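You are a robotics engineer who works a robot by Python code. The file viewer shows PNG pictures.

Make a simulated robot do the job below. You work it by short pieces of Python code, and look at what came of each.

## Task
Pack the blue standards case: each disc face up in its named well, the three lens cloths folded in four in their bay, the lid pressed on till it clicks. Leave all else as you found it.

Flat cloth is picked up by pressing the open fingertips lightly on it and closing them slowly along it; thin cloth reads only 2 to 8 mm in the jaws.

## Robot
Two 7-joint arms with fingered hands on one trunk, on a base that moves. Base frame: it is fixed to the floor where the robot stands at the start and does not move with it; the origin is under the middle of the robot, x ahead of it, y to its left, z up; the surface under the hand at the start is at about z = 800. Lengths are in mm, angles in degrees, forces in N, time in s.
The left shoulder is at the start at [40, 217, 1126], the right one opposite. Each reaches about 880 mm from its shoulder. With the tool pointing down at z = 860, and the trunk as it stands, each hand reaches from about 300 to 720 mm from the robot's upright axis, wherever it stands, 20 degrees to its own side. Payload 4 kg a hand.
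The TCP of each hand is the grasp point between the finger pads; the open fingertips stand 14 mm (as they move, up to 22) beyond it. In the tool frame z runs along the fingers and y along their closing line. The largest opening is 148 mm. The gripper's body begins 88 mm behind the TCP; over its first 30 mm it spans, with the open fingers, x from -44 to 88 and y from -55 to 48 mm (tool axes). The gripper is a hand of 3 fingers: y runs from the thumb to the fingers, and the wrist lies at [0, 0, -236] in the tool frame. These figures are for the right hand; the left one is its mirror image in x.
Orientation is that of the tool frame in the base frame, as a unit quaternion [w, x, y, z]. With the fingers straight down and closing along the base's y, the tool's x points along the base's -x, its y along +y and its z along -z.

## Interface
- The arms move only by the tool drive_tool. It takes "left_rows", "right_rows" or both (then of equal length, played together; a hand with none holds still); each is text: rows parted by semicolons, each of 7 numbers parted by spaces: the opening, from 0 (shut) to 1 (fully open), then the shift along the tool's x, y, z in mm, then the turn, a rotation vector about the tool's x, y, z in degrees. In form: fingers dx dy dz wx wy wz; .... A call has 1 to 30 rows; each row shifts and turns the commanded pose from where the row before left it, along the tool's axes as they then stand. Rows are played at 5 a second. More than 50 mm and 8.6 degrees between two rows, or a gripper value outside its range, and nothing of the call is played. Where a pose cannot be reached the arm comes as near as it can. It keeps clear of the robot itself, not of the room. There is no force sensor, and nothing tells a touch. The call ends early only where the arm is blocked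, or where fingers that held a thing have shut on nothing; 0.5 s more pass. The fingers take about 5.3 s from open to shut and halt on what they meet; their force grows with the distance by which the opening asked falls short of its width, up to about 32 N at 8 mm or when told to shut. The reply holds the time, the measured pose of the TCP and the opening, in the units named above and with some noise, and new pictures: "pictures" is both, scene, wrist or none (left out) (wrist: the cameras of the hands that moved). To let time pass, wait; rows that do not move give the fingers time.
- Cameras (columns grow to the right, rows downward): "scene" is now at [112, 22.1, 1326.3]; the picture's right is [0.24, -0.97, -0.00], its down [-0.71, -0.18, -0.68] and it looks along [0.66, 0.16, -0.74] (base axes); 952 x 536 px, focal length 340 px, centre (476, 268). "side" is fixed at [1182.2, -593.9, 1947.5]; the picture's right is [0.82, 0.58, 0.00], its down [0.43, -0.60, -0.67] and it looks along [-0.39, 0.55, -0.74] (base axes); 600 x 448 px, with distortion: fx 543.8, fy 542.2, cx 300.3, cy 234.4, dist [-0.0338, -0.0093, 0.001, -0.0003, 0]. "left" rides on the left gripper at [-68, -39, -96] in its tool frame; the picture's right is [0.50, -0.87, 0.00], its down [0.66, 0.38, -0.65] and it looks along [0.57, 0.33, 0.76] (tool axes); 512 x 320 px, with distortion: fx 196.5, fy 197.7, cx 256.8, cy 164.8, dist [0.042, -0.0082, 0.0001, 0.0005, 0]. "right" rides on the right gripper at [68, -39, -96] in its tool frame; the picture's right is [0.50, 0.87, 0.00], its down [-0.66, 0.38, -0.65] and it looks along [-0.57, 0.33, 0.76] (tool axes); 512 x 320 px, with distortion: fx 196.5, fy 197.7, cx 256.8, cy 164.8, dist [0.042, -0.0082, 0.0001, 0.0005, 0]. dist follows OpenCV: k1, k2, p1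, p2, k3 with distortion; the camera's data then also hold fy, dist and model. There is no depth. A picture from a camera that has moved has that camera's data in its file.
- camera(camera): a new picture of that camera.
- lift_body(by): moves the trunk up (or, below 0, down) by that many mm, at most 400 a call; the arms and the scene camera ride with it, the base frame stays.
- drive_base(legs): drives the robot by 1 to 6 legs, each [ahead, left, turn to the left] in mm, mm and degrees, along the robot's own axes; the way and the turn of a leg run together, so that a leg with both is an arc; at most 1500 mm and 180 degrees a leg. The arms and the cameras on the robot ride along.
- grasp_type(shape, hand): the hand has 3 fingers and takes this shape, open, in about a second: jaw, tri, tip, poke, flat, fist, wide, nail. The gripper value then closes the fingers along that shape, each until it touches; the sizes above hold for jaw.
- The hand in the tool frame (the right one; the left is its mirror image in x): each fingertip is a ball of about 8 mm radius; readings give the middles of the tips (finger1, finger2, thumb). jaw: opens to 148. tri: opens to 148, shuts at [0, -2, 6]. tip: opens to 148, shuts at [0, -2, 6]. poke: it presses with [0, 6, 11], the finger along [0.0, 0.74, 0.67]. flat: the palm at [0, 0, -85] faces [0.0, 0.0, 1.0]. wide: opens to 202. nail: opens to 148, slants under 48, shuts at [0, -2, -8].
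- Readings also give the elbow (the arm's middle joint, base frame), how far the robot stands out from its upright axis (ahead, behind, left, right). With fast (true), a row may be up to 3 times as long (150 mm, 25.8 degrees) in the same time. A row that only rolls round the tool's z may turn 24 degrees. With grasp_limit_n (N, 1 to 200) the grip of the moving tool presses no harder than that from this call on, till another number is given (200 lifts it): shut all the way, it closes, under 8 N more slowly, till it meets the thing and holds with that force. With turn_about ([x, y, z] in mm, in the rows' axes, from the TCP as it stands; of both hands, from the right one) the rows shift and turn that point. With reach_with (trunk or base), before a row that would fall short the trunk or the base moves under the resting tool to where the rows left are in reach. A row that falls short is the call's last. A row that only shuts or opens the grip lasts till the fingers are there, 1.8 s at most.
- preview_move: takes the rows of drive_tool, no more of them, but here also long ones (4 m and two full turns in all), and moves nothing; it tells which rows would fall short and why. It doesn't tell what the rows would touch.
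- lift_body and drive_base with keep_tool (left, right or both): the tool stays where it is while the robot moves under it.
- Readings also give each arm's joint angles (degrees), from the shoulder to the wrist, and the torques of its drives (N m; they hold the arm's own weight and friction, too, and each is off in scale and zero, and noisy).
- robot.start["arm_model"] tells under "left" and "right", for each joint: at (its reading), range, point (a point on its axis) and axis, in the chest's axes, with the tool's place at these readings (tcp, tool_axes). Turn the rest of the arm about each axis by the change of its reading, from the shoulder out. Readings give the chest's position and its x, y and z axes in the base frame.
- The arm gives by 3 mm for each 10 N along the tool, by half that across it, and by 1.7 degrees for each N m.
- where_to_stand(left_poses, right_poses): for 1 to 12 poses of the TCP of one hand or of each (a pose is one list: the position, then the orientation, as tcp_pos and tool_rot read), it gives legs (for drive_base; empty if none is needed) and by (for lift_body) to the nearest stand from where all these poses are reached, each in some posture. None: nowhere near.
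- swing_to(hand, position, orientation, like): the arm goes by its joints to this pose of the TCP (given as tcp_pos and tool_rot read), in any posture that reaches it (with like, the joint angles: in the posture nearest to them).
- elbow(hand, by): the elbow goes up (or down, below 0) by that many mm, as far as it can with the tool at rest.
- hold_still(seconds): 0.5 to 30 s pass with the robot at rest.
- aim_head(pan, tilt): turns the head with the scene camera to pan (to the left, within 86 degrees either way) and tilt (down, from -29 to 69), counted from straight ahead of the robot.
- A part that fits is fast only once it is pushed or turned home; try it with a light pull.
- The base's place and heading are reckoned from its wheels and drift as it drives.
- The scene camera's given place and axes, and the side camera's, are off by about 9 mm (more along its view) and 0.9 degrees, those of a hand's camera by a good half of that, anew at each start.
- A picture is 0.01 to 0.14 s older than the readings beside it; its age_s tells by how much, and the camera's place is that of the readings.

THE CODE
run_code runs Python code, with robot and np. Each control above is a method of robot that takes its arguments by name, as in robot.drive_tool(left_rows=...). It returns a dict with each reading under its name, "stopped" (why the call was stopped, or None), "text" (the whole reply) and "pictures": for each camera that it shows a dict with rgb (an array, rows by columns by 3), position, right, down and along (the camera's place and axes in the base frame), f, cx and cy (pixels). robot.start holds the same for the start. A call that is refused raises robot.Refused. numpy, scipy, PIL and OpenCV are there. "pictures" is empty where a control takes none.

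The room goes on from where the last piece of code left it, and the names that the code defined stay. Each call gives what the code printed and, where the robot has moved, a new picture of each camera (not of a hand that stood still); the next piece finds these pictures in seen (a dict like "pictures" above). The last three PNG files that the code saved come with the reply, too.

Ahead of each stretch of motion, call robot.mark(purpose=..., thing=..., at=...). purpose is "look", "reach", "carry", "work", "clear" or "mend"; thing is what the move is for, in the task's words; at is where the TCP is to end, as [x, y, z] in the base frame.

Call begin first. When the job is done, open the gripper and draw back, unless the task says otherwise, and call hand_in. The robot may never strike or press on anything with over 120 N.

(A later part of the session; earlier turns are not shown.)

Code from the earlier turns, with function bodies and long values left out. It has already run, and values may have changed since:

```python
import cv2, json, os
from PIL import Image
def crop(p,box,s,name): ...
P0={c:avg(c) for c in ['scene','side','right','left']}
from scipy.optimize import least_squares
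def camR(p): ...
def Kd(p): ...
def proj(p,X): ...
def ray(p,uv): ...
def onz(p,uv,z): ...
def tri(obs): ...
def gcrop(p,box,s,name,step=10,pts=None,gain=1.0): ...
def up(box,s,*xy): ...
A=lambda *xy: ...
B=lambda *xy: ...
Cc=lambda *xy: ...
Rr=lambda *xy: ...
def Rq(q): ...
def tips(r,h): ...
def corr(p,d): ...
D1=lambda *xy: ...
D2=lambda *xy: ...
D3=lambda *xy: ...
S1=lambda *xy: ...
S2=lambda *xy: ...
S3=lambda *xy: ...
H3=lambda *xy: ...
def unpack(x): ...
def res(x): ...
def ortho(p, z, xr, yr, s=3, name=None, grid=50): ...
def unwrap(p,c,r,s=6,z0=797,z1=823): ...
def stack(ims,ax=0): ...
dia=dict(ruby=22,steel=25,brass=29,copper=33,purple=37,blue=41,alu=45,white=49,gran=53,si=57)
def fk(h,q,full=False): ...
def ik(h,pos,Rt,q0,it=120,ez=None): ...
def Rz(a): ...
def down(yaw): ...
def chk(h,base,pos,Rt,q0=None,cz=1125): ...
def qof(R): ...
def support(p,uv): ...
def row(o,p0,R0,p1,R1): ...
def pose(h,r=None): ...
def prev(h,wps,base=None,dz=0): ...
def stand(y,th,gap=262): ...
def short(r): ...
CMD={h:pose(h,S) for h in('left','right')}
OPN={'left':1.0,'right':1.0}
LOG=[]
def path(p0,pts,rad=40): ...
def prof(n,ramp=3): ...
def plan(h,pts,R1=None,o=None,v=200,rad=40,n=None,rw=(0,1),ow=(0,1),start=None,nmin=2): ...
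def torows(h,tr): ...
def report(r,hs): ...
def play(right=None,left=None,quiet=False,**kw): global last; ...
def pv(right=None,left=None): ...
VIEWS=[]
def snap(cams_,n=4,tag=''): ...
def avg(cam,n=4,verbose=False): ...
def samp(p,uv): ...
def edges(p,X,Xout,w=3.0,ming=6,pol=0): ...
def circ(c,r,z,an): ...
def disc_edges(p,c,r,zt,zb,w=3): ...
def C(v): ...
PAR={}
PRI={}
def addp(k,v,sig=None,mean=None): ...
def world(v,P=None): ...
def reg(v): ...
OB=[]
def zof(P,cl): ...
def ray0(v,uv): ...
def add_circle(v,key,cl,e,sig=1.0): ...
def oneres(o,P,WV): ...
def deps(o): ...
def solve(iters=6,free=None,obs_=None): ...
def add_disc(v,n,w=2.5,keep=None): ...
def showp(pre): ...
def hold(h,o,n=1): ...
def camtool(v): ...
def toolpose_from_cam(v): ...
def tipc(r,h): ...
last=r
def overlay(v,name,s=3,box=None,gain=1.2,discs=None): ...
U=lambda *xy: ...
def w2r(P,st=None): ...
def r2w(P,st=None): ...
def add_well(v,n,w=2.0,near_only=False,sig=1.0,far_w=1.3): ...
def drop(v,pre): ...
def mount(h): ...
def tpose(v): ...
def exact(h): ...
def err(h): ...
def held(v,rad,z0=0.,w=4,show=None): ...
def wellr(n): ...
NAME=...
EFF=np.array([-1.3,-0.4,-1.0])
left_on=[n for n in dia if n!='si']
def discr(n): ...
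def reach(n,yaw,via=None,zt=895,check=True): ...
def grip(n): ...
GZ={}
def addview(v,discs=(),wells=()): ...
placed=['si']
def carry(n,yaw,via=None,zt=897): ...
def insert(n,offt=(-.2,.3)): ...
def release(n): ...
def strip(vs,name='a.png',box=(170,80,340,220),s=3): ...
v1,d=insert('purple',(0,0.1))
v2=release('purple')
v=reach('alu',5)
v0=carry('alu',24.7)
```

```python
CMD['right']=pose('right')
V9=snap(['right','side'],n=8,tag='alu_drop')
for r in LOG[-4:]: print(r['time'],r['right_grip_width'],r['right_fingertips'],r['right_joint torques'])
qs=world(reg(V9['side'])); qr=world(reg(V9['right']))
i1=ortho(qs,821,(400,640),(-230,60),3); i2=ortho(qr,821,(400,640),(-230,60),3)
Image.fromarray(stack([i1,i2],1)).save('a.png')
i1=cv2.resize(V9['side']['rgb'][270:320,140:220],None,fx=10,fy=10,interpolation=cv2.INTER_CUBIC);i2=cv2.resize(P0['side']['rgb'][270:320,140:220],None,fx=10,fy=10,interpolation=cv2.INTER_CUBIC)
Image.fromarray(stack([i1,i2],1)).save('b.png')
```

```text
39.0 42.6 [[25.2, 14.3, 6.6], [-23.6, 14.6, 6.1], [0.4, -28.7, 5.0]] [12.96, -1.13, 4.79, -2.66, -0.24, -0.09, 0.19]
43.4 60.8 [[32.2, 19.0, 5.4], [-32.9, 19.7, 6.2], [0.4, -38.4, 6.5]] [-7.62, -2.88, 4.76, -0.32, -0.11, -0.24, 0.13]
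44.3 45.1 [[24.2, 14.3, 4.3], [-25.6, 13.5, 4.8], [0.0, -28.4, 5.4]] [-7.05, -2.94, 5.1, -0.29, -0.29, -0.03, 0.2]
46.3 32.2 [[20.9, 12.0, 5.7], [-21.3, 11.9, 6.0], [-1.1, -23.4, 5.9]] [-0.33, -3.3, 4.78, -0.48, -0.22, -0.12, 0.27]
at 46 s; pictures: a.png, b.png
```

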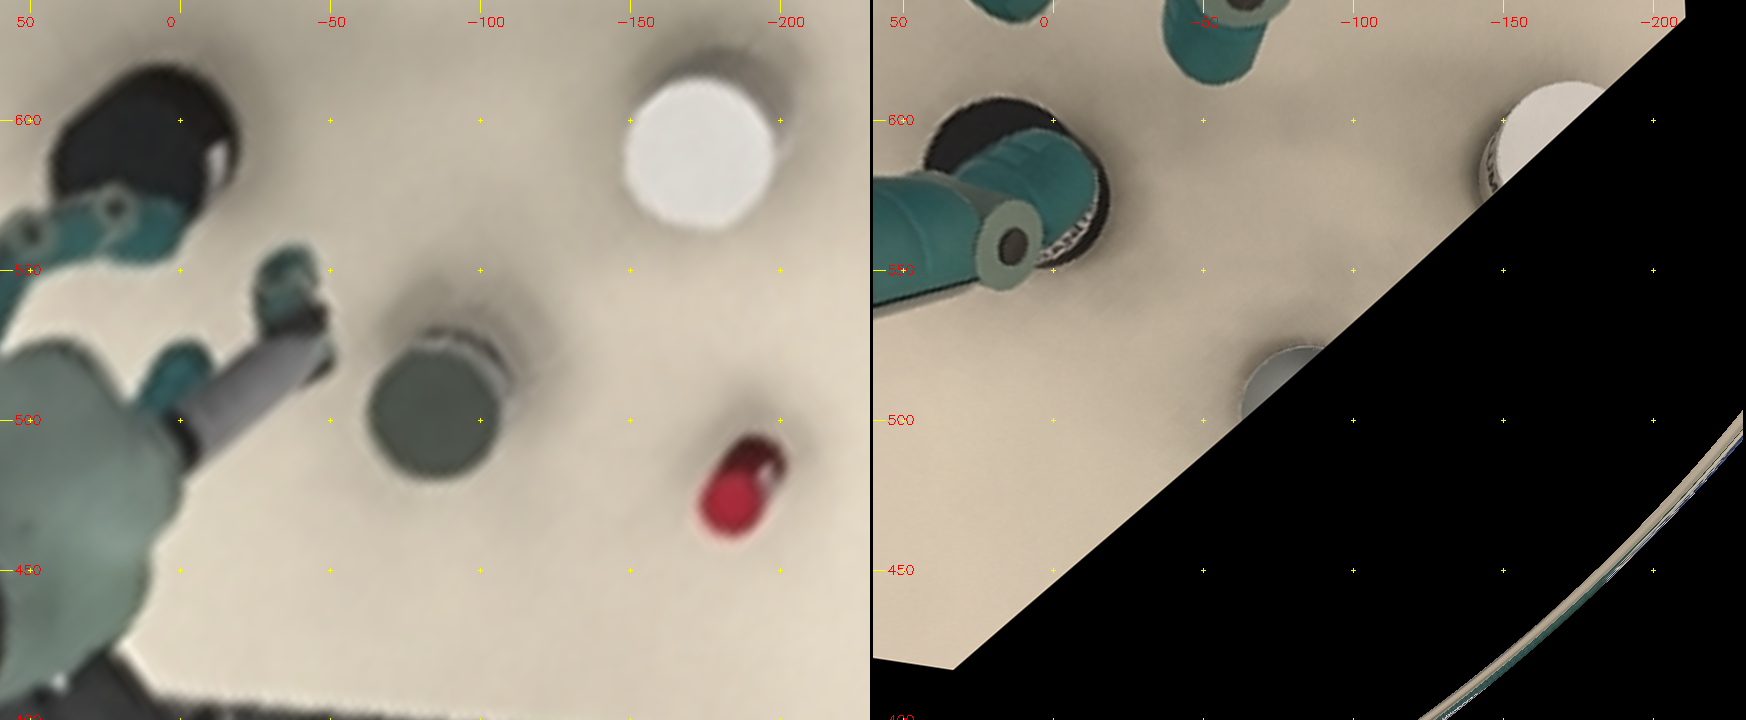

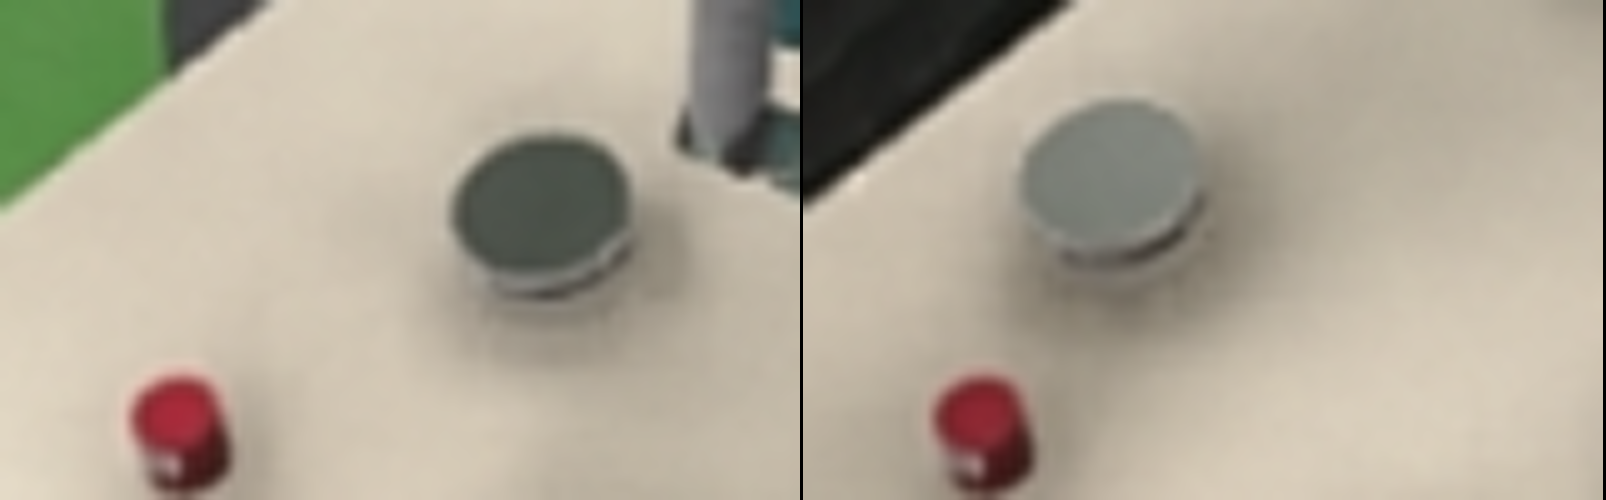

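```python
# forget old position
OB[:]=[o for o in OB if not(o[0]=='circ' and o[2][0]=='d_alu')]
PAR['d_alu']=np.array([503,-84.5,22.5]); PRI['d_alu']=(PAR['d_alu'].copy(),np.array([20,20,.2]))
add_disc(V9['side'],'alu',2); add_disc(V9['right'],'alu',3); solve(2); print(PAR['d_alu'])
OPN['right']=32/148
EFF0=EFF.copy(); EFF=np.array([0,0,0.])
d=np.r_[discr('alu'),820.0]
tr=plan('right',[np.r_[d[:2],875],d],down(15),o=62/148,v=120,rad=30,rw=(0,.6))
print(len(tr),pv(right=tr))
robot.mark(purpose='mend',thing='aluminium disc',at=list(np.round(d,1)))
play(right=tr)
v=reg(snap(['right'],tag='alu_open2')['right']); print('tool',tpose(v)[0],'disc',discr('alu'))
EFF=tpose(v)[0]-CMD['right'][0]; print(EFF)
overlay(v,'a.png',discs=left_on)
```

```text
median |r| 0.12 n 3234
[502.1 -84.8  22.5]
9 every row is in reach
right t 48.6 tcp [500.2 -82.4 820. ] err [0.1 0.2 0. ] [-0.2  0.1 -0.1] w 61.9 tips [[34.3, 20.0, 6.5], [-34.5, 18.4, 6.0], [0.2, -39.2, 6.1]] q [102, 133, -108, 128, -136, 106, 67]
["right joints allow a turn about the tool's z of: [130.0, -270.0]"]
tool [500.3 -82.6 819.9] disc [500.1 -82.6]
[ 0.2  0.  -0.1]
at 49 s; pictures: scene, right, side, a.png
```

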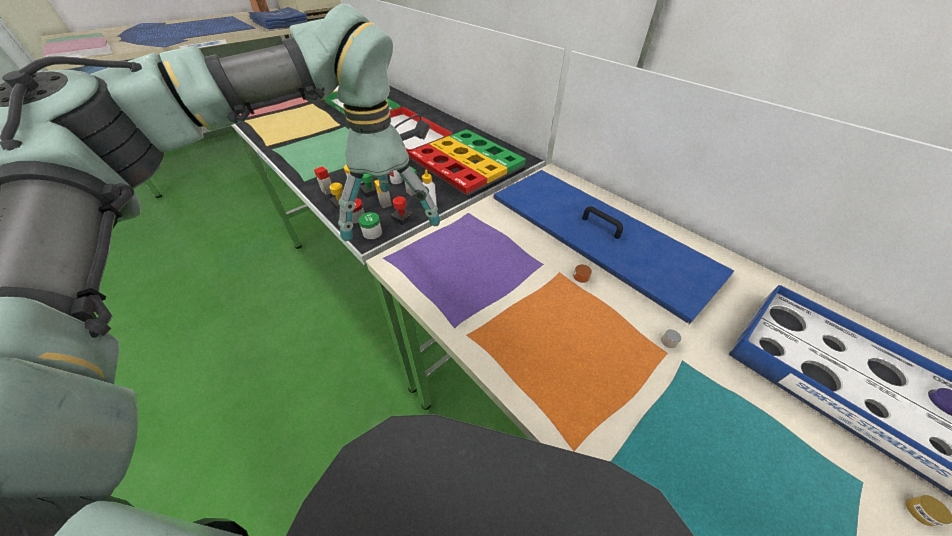

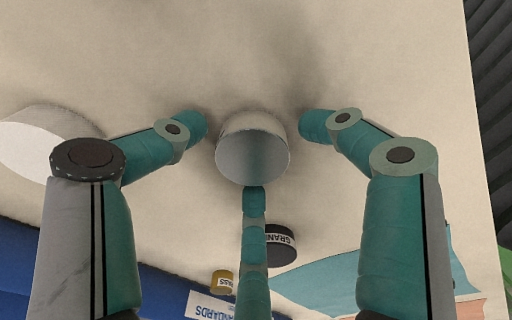

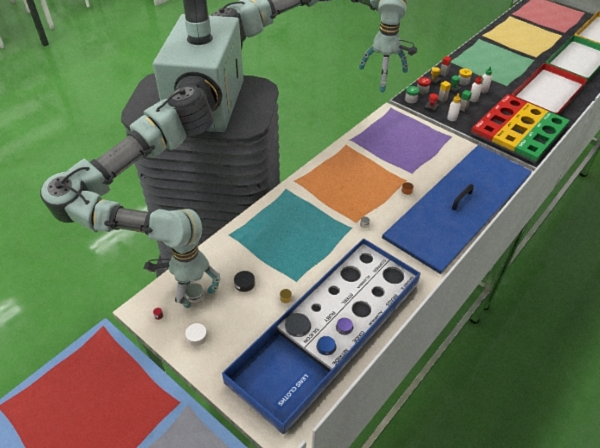

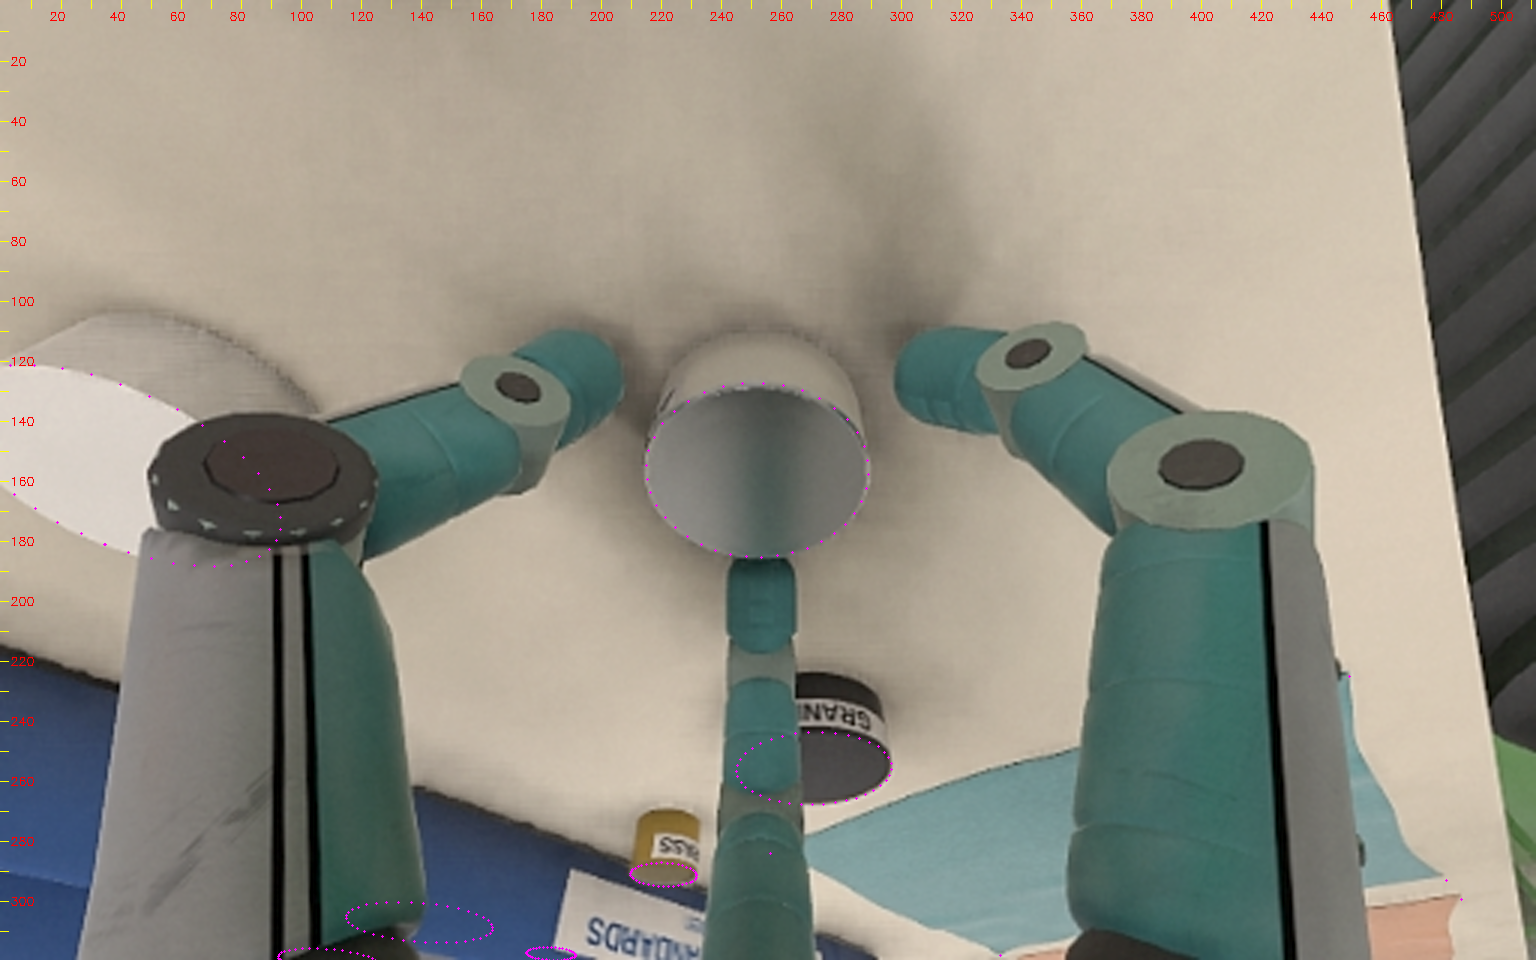

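```python
def grip(n,F=18):
    play(right=hold('right',0,2),grasp_limit_n=F)
    v=reg(snap(['right'],tag=n+'_grip'+str(len(VIEWS)))['right']); GZ[n]=tpose(v)[0][2]; print('held',held(v,dia[n]/2,GZ[n]-821.5),tipc(last,'right'))
    assert abs(last['right_grip_width']-(dia[n]-2.0))<4
    return v
va=grip('alu')
robot.mark(purpose='carry',thing=NAME['alu'],at=list(np.round(np.r_[wellr('alu'),850.5],1)))
play(right=plan('right',[CMD['right'][0]+[0,0,30]],v=80))
vb=reg(snap(['right'],tag='alu_up')['right']); print('held',held(vb,22.5,GZ['alu']-821.5),tipc(last,'right'))
strip([[v for v in VIEWS if v['tag']=='alu_grip'][0],va,vb],'a.png',s=3)
```

```text
right t 50.1 tcp [500.2 -82.6 819.6] err [ 0.1  0.  -0.4] [-0.2  0.1 -0.1] w 40.6 tips [[24.9, 15.6, 4.4], [-22.6, 14.0, 6.3], [0.5, -27.3, 6.2]] q [102, 133, -108, 128, -136, 106, 67]
["right joints allow a turn about the tool's z of: [130.0, -270.0]"]
held ([0.96, 0.56, -1.91, 22.19], np.float64(0.15)) (array([1.6, 0.4]), np.float64(27.767344503904315))
right t 51.0 tcp [500.7 -82.2 849.9] err [ 0.6  0.4 -0.1] [-0.2 -0.  -0.1] w 40.6 tips [[24.9, 15.6, 4.4], [-22.6, 14.0, 6.3], [0.5, -27.3, 6.2]] q [99, 132, -101, 130, -133, 111, 65]
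["right joints allow a turn about the tool's z of: [130.0, -260.0]"]
held ([5.61, -1.62, -8.11, 20.74], np.float64(0.08)) (array([1.6, 0.4]), np.float64(27.767344503904315))
at 51 s; pictures: scene, right, side, a.png
```

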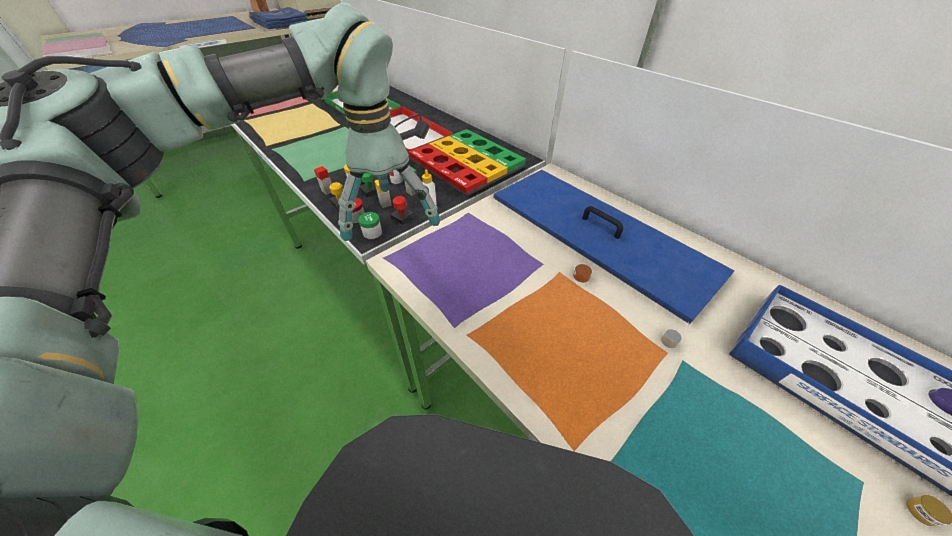

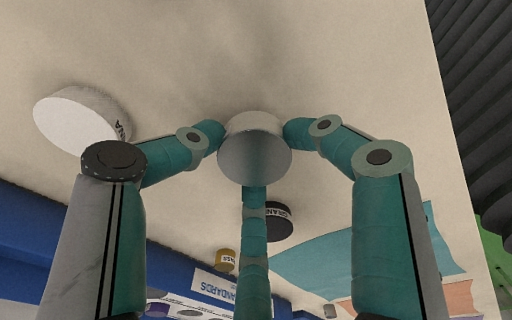

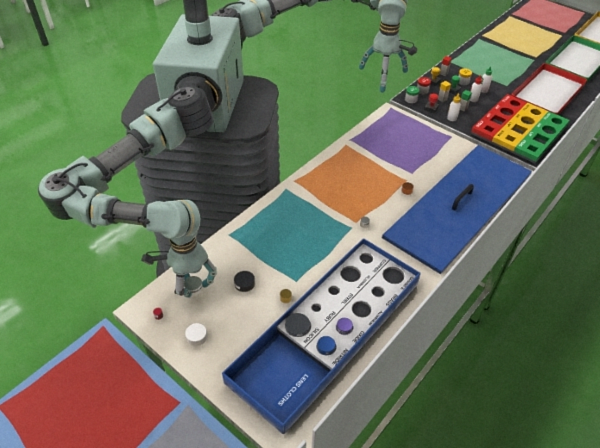

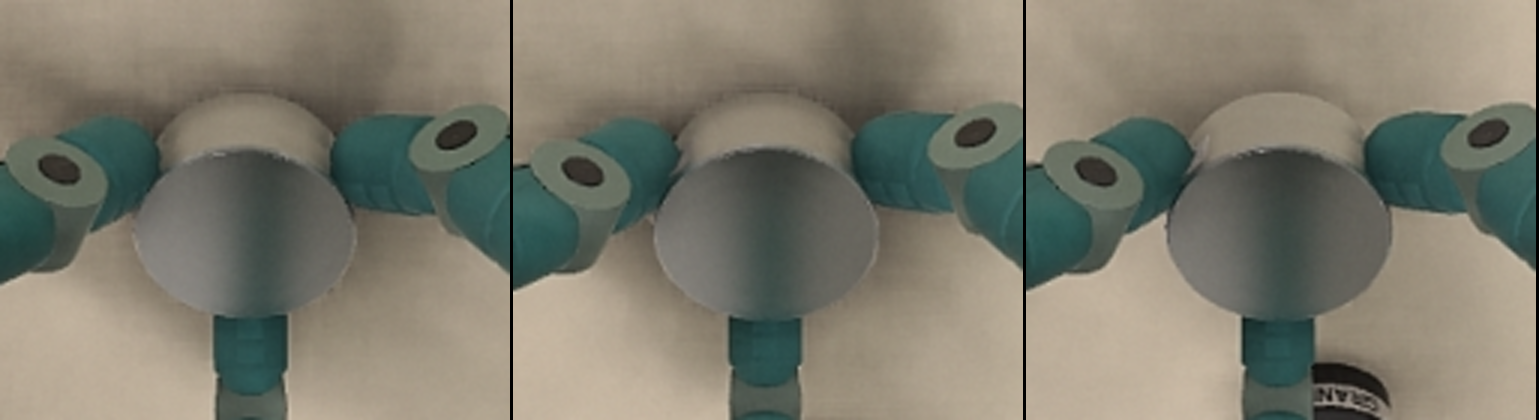

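```python
def held(v,rad,z0=0.,w=4,show=None):
    h=v['cam']; p,R=tpose(v); q=dict(corr(v,PAR['cam_'+h]))
    q['position']=R.T@(q['position']-p)
    for k in('right','down','along'): q[k]=R.T@q[k]
    x=np.array([0,0,z0,rad+.2]); a0=np.arctan2(q['position'][1],q['position'][0])
    for it in range(3):
        an=a0+np.r_[np.linspace(1.3,2*np.pi-1.3,50)]
        e1,ok1=edges(q,circ(x,x[3],x[2],an),circ(x,x[3]+1,x[2],an),w if it==0 else 2,ming=4)
        et=e1[ok1]; X=onz(q,et,z0)[:,:2]
        s=least_squares(lambda y: np.linalg.norm(X-y[:2],axis=1)-x[3],x[:2],loss='cauchy',f_scale=.3); x[:2]=s.x
    if show: gcrop(v,(150,60,360,240),5,show,pts=list(et),gain=1.3)
    return np.round(x,2).tolist(),round(float(np.median(np.abs(s.fun))),2)
print(held(va,22.5,GZ['alu']-821.5),held(vb,22.5,GZ['alu']-821.5))
OFFT={}
def carry(n,yaw,via=None,zt=897,speed=160):
    vv=dict(avg('right',2),cam='right'); hx=held(vv,dia[n]/2,GZ[n]-821.5)[0]; OFFT[n]=np.array(hx[:2])-[.1,.3]
    off=down(yaw)@np.r_[OFFT[n],0]
    d=np.r_[wellr(n),GZ[n]+38]-EFF-off; p=CMD['right'][0]
    pts=[np.r_[p[:2],zt]]+([np.r_[via,zt]] if via is not None else [])+[np.r_[d[:2],zt],d]
    Pth,L=path(p,pts,24); f0=25/L[-1]; f1=1-28/L[-1]
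    tr=plan('right',pts,down(yaw),v=speed,rad=26,rw=(f0,f1))
    t=pv(right=tr+plan('right',[d-[0,0,10]],start=tr[-1][1:])); print(n,len(tr),t)
    assert t.startswith('every')
    robot.mark(purpose='carry',thing=NAME[n],at=list(np.round(np.r_[wellr(n),850],1)))
    play(right=tr)
    v=reg(snap(['right'],tag=n+'_pre')['right'])
    addview(v,wells=[k for k in dia if k not in placed and k!=n])
    SD=solve(2)
    hx=held(v,dia[n]/2,GZ[n]-821.5); print('held',hx,tipc(last,'right'),'tool',tpose(v)[0],'well',wellr(n),'view',np.round(PAR['v_'+v['id']],2).tolist())
    assert np.linalg.norm(np.array(hx[0][:2])-[.1,.3]-OFFT[n])<1.2
    OFFT[n]=np.array(hx[0][:2])-[.1,.3]
    return v
def insert(n):
    off=CMD['right'][1]@np.r_[OFFT[n],0]
    des=np.r_[wellr(n),GZ[n]+36.8]-off; p=exact('right')[0]; e=p-CMD['right'][0]
    tr=[]
    if np.linalg.norm((des-p)[:2])>0.7:
        tr=[(OPN['right'],des-e,CMD['right'][1])]*2
    des[2]=849.7
    tr+=plan('right',[des-e],v=25,start=tr[-1][1:] if tr else None)
    play(right=tr)
    v=reg(snap(['right'],tag=n+'_in')['right']); now=tpose(v)[0]; print('des',des,'is',now,'held',held(v,dia[n]/2,GZ[n]-821.5))
    return v,now-des
v0=carry('alu',24.7)
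overlay(v0,'a.png',discs=left_on[:1])
```

```text
([1.56, 0.47, -1.86, 22.7], 0.22) ([1.58, 0.56, -1.86, 22.7], 0.17)
alu 18 every row is in reach
right t 55.7 tcp [877.8 108.2 857.7] err [ 0.1 -0.2  0. ] [-0.   0.2  0. ] w 40.6 tips [[24.9, 15.6, 4.4], [-22.5, 11.9, 5.7], [0.5, -27.3, 6.2]] q [90, 62, -97, 61, -118, 101, 61]
["right joints allow a turn about the tool's z of: [110.0, -230.0]"]
median |r| 0.12 n 3395
held ([1.49, 0.46, -1.86, 22.7], 0.2) (array([2.3, 0.1]), np.float64(27.44099666662329)) tool [878.  108.2 857.6] well [876.4 108.1] view [-0.11, 0.04, 0.08, -0.02, -0.01, -0.01]
at 56 s; pictures: scene, right, side, a.png
```

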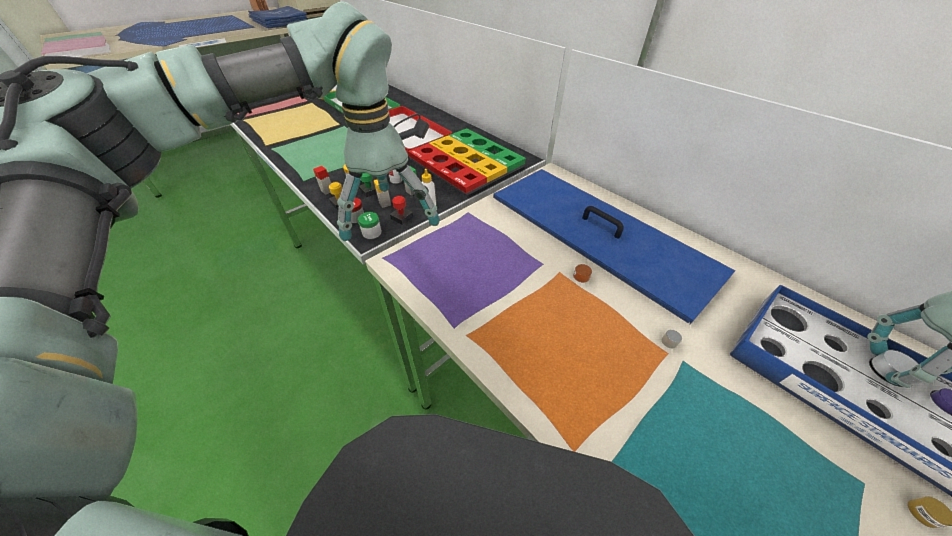

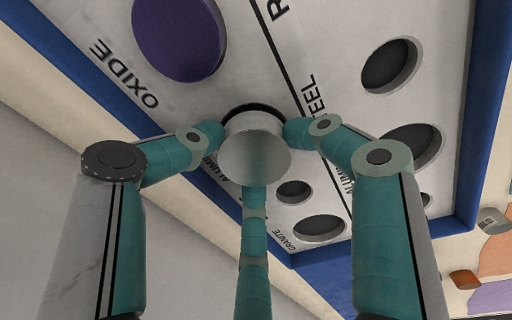

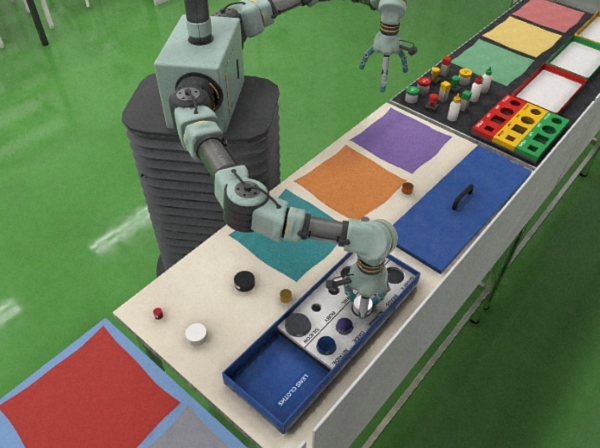

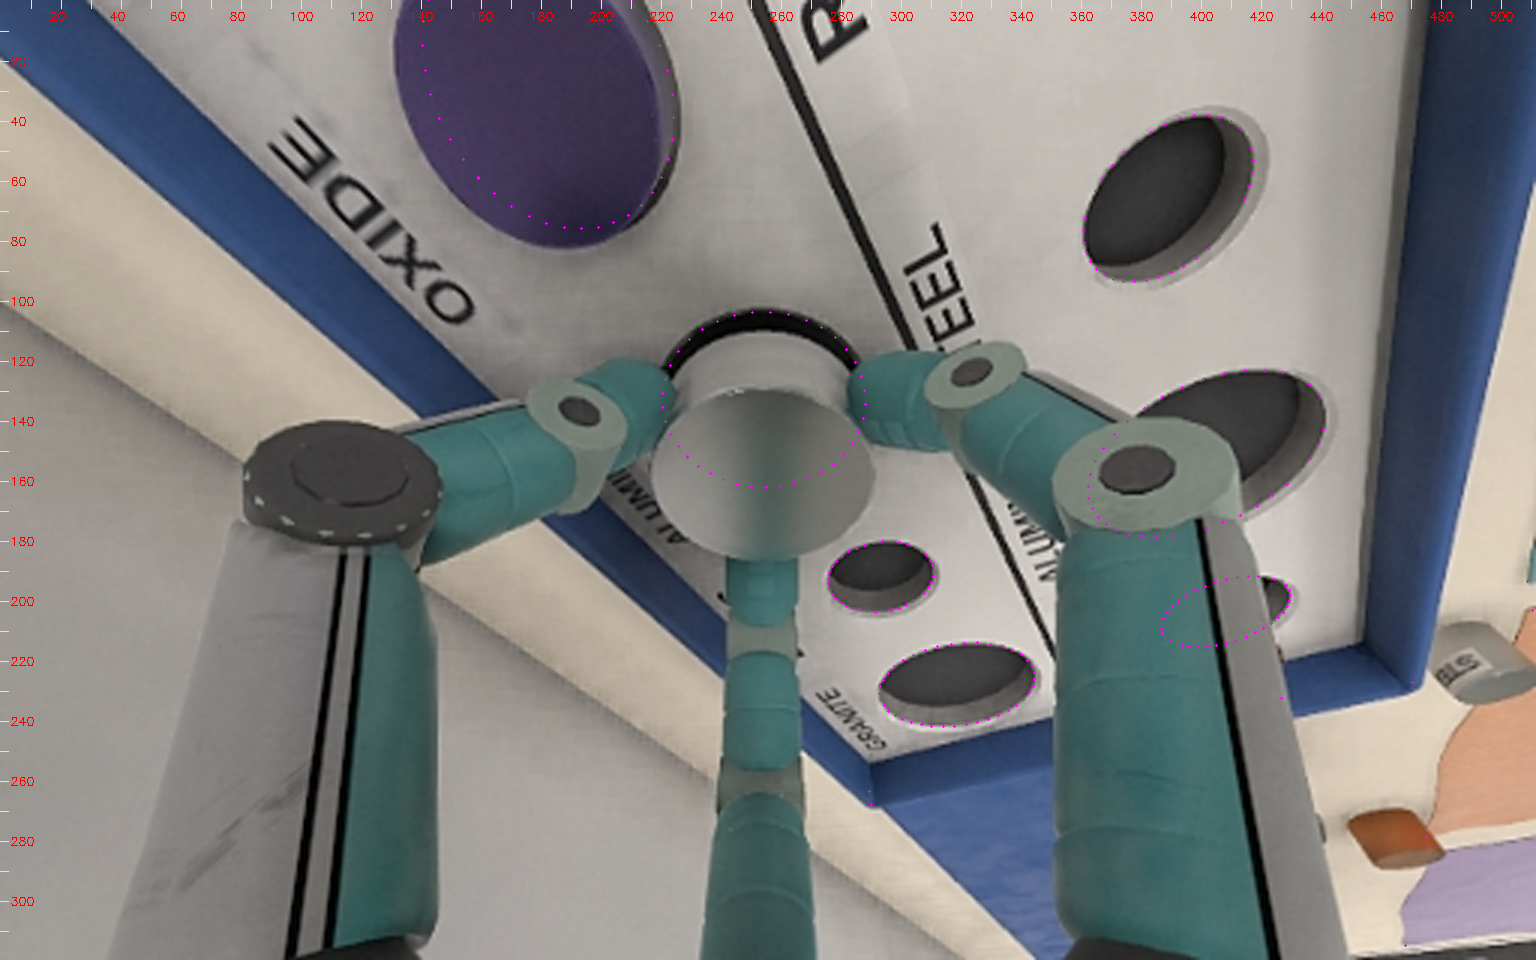

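```python
def reach(n,yaw,via=None,zt=895,zg=820.2):
    d=np.r_[discr(n),zg]-EFF; p=CMD['right'][0]
    pts=[np.r_[p[:2],zt]]+([np.r_[via,zt]] if via is not None else [])+[np.r_[d[:2],zt],d]
    Pth,L=path(p,pts,28); f0=22/L[-1]; f1=1-35/L[-1]
    tr=plan('right',pts,down(yaw),o=(dia[n]+15)/148,v=210,rad=28,rw=(f0,f1),ow=(.2,1))
    t=pv(right=tr); print(n,len(tr),t)
    assert t.startswith('every')
    robot.mark(purpose='reach',thing=NAME[n],at=list(np.round(d+EFF,1)))
    play(right=tr)
    v=reg(snap(['right'],tag=n+'_open')['right']); print('tool',tpose(v)[0],'disc',discr(n))
    return v
v1,d=insert('alu')
assert abs(d[2])<2
v2=release('alu')
strip([v0,v1,v2],'b.png',s=3)
v=reach('ruby',-10)
overlay(v,'a.png',discs=left_on)
```

```text
right t 56.3 tcp [877.2 108.3 850.4] err [-0.3 -0.4  0.6] [-0.   0.2  0. ] w 40.6 tips [[24.9, 15.6, 4.4], [-22.5, 11.9, 5.7], [0.5, -27.3, 6.2]] q [89, 62, -97, 61, -118, 100, 62]
["right joints allow a turn about the tool's z of: [110.0, -230.0]"]
des [877.8 108.5 849.7] is [877.6 108.2 850.4] held ([1.34, 0.54, -1.86, 22.7], 0.19)
right t 57.9 tcp [877.1 108.2 850.3] err [-0.4 -0.5  0.5] [0.1 0.1 0. ] w 52.4 tips [[29.1, 17.1, 5.6], [-27.7, 16.5, 6.5], [-0.4, -32.9, 4.8]] q [89, 62, -97, 61, -117, 100, 62]
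["right joints allow a turn about the tool's z of: [110.0, -230.0]"]
after ([2.07, 0.32, 3.79, 22.7], 0.21)
ruby 17 every row is in reach
right t 61.8 tcp [ 468.6 -180.1  820.8] err [-0.8  1.1  0.5] [-0.1 -0.1  0. ] w 35.3 tips [[22.3, 13.3, 5.3], [-21.8, 13.3, 5.9], [-0.1, -26.1, 6.3]] q [103, 141, -103, 114, -136, 109, 67]
["right joints allow a turn about the tool's z of: [130.0, -260.0]"]
tool [ 468.5 -179.8  820.7] disc [ 469.6 -181.2]
at 62 s; pictures: scene, right, side, b.png, a.png
```

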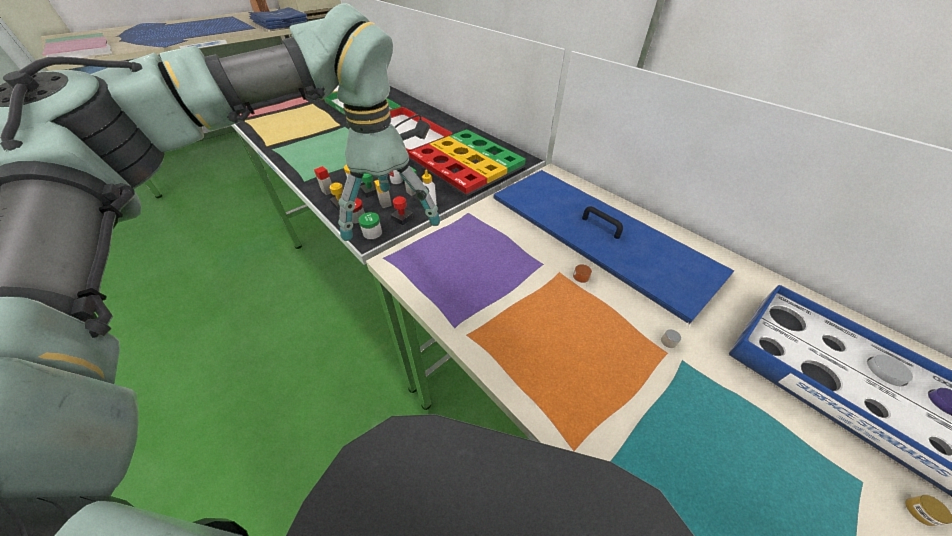

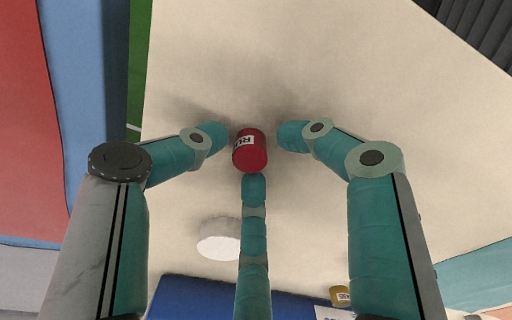

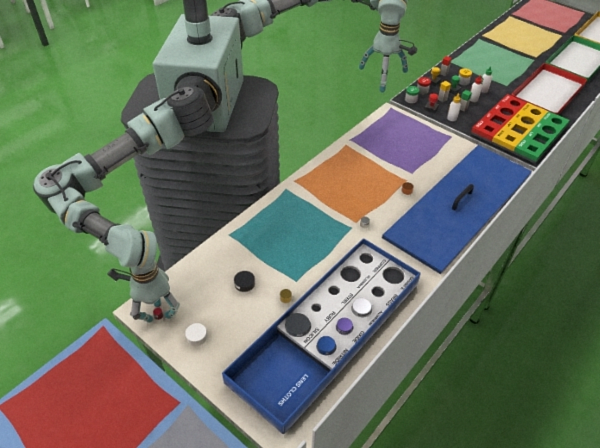

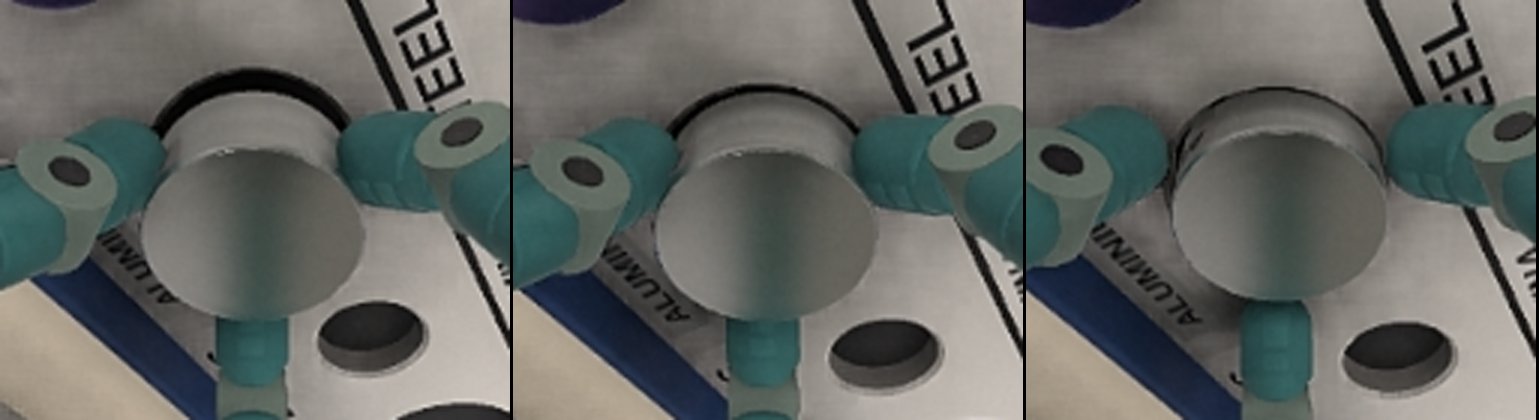

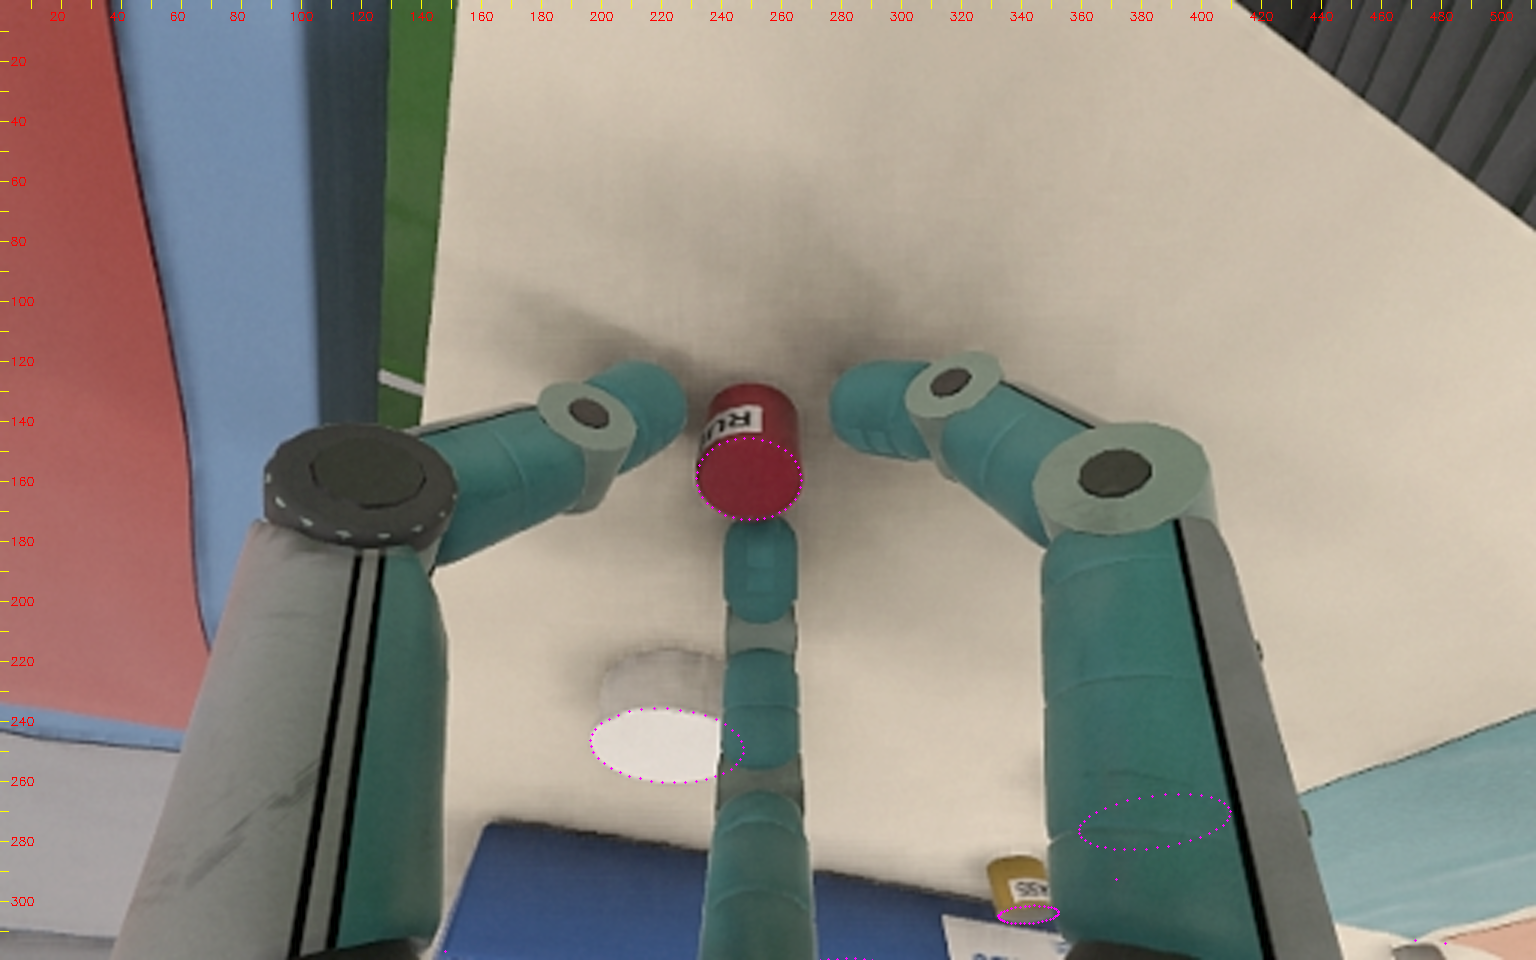

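```python
def grip(n,F=18,v=None):
    tr=[]
    if v is not None:
        hx=held(v,dia[n]/2,tpose(v)[0][2]-821.5,w=5)[0]; o=np.array(hx[:2])-[.1,.3]; print('offset',o)
        if 1.0<np.linalg.norm(o)<5:
            tr=[(OPN['right'],CMD['right'][0]+CMD['right'][1]@np.r_[o,0],CMD['right'][1])]
    p,R=tr[-1][1:] if tr else CMD['right']
    play(right=tr+[(0,p,R)]*2,grasp_limit_n=F)
    v=reg(snap(['right'],tag=n+'_grip'+str(len(VIEWS)))['right']); GZ[n]=tpose(v)[0][2]; print('held',held(v,dia[n]/2,GZ[n]-821.5),tipc(last,'right'))
    assert abs(last['right_grip_width']-(dia[n]-2.5))<4
    return v
addview(v,discs=['ruby'])
va=grip('ruby',16,v)
v0=carry('ruby',-35.3)
strip([va,v0],'b.png',s=4)
overlay(v0,'a.png',discs=left_on[:1])
```

```text
offset [-0.2 -1.9]
right t 63.5 tcp [ 468.5 -182.2  820.9] err [-0.8  1.   0.6] [-0.1 -0.1  0.1] w 17.1 tips [[15.0, 9.4, 5.4], [-13.2, 8.4, 5.9], [-0.5, -15.6, 5.9]] q [103, 141, -102, 113, -136, 109, 67]
["right joints allow a turn about the tool's z of: [130.0, -260.0]"]
held ([0.52, 1.05, -0.72, 10.7], 0.08) (array([1.2, 0.7]), np.float64(16.34359926424812))
ruby 18 every row is in reach
right t 67.7 tcp [784.2  46.7 859.2] err [-0.1  0.   0.4] [ 0.1 -0.   0. ] w 17.4 tips [[14.6, 9.1, 4.7], [-13.5, 8.0, 6.4], [-0.3, -15.6, 6.1]] q [97, 81, -104, 88, -119, 99, 130]
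["right joints allow a turn about the tool's z of: [40.0, -300.0]"]
median |r| 0.12 n 3564
held ([0.13, 0.62, -0.72, 10.7], 0.09) (array([0.9, 0.5]), np.float64(16.184154289040894)) tool [783.9  47.4 859.1] well [784.7  47.5] view [-0.07, -0.04, -0.06, -0.02, -0.0, 0.01]
at 68 s; pictures: scene, right, side, b.png, a.png
```

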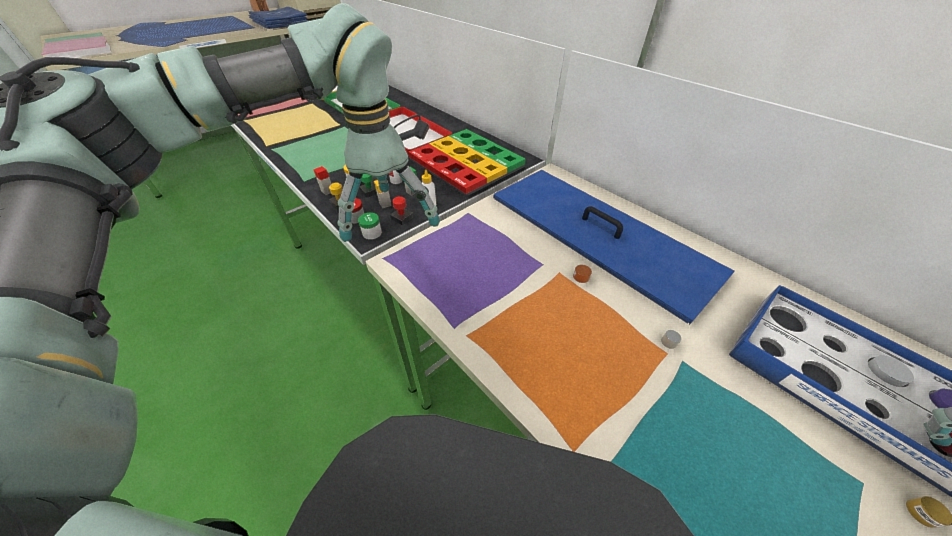

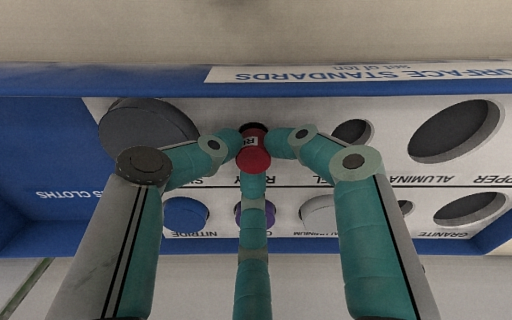

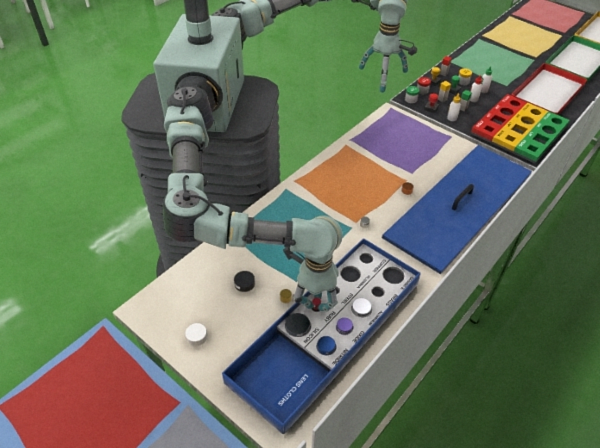

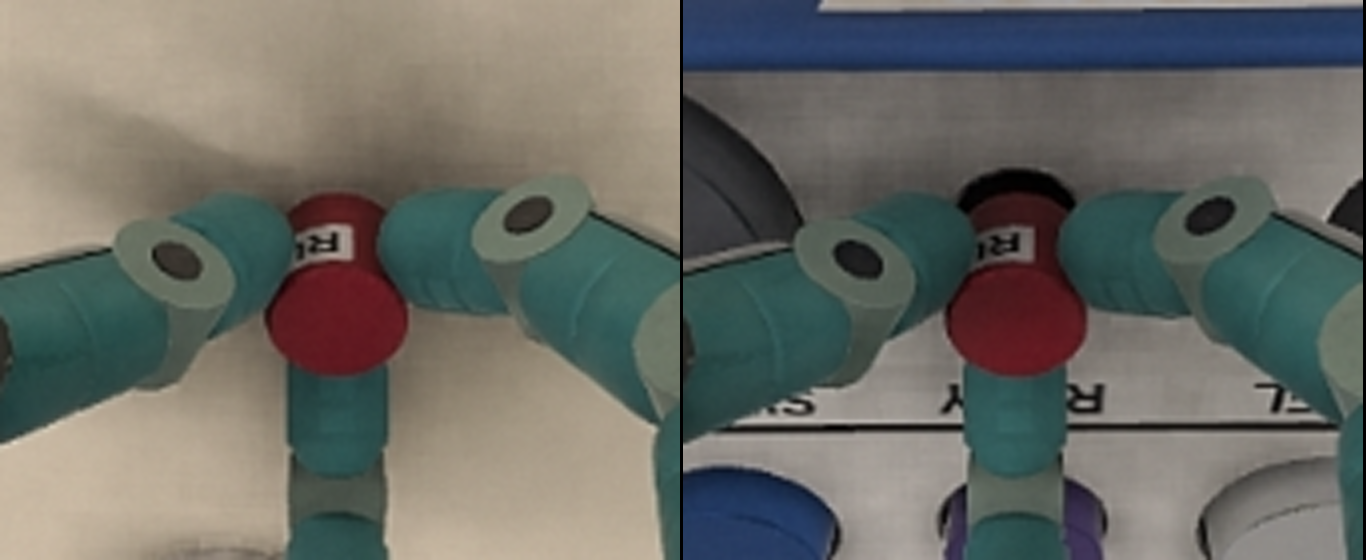

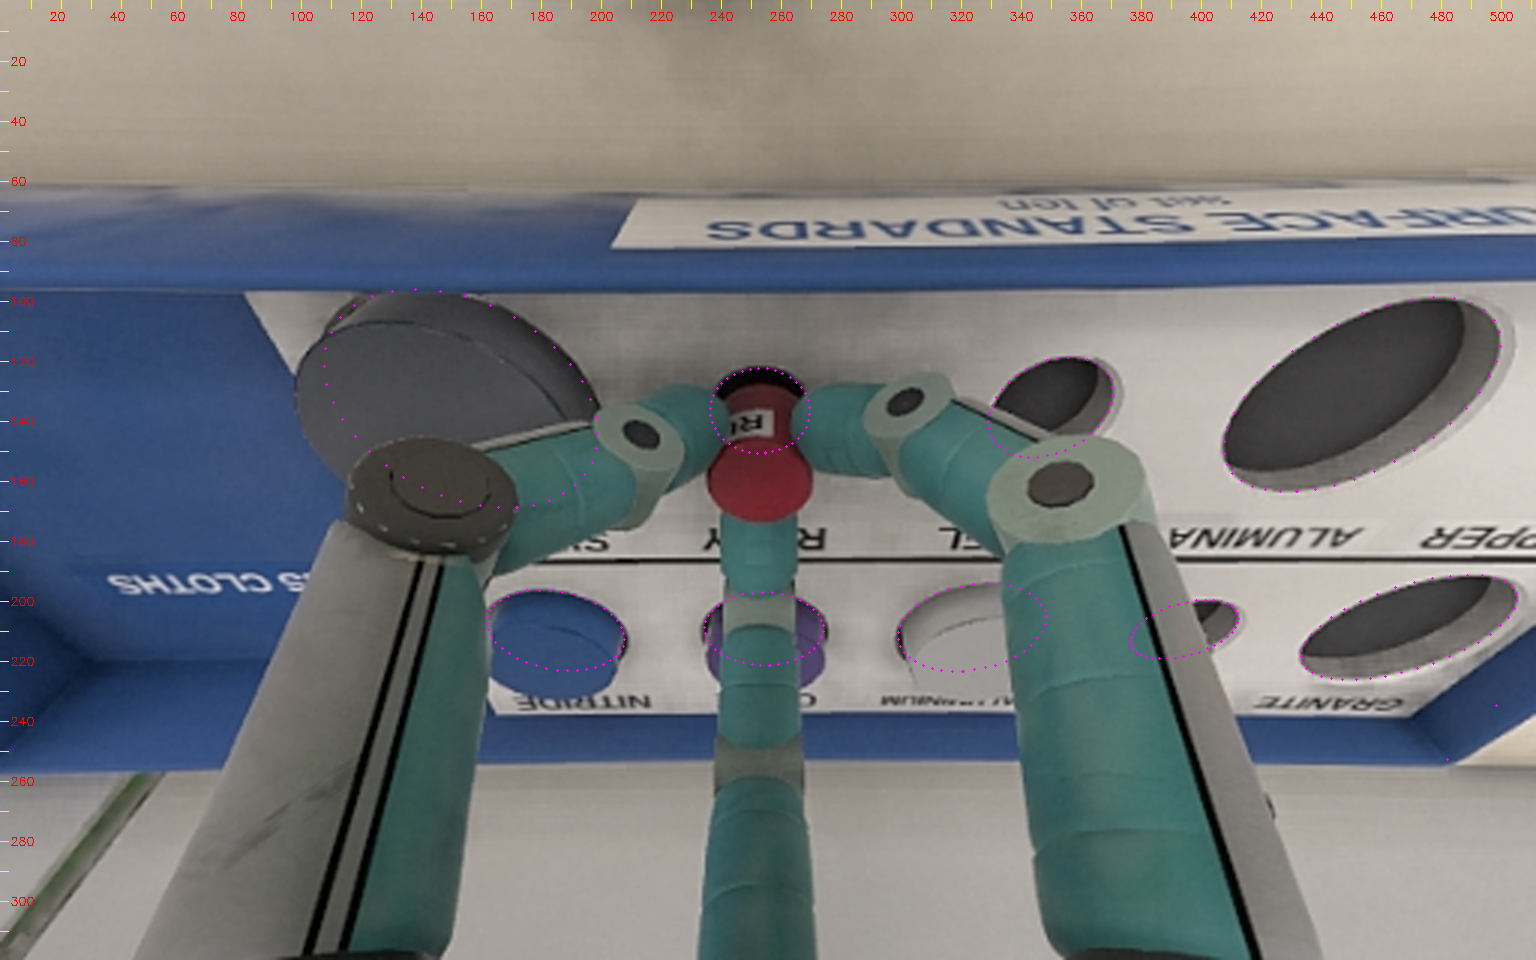

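```python
v1,d=insert('ruby')
assert abs(d[2])<2
v2=release('ruby')
strip([v0,v1,v2],'b.png',s=3)
v=reach('white',-35.3)
overlay(v,'a.png',discs=left_on)
```

```text
right t 68.4 tcp [784.6  46.6 850.4] err [-0.4  0.1  0.9] [ 0.1 -0.   0. ] w 17.4 tips [[13.8, 8.6, 5.0], [-13.5, 8.0, 6.4], [-0.3, -15.6, 6.1]] q [101, 80, -110, 88, -117, 96, 132]
["right joints allow a turn about the tool's z of: [40.0, -300.0]"]
des [784.6  47.2 849.7] is [784.4  47.3 850.5] held ([0.15, 0.62, -0.72, 10.7], 0.13)
right t 69.7 tcp [784.4  46.5 850. ] err [-0.6  0.   0.5] [ 0.1 -0.   0. ] w 27.2 tips [[16.4, 10.6, 4.9], [-18.3, 10.2, 6.1], [0.5, -21.0, 5.9]] q [101, 80, -110, 88, -117, 96, 132]
["right joints allow a turn about the tool's z of: [40.0, -300.0]"]
after ([0.49, 0.59, 3.58, 10.7], 0.09)
white 12 every row is in reach
right t 72.6 tcp [ 585.4 -169.3  820.6] err [-0.9  1.2  0.3] [ 0.1 -0.  -0.1] w 62.2 tips [[33.2, 19.4, 5.5], [-34.2, 19.9, 5.7], [-0.2, -40.1, 6.4]] q [110, 123, -108, 101, -136, 110, 97]
["right joints allow a turn about the tool's z of: [90.0, -280.0]"]
tool [ 585.3 -168.8  820.5] disc [ 586.5 -170.5]
at 73 s; pictures: scene, right, side, b.png, a.png
```

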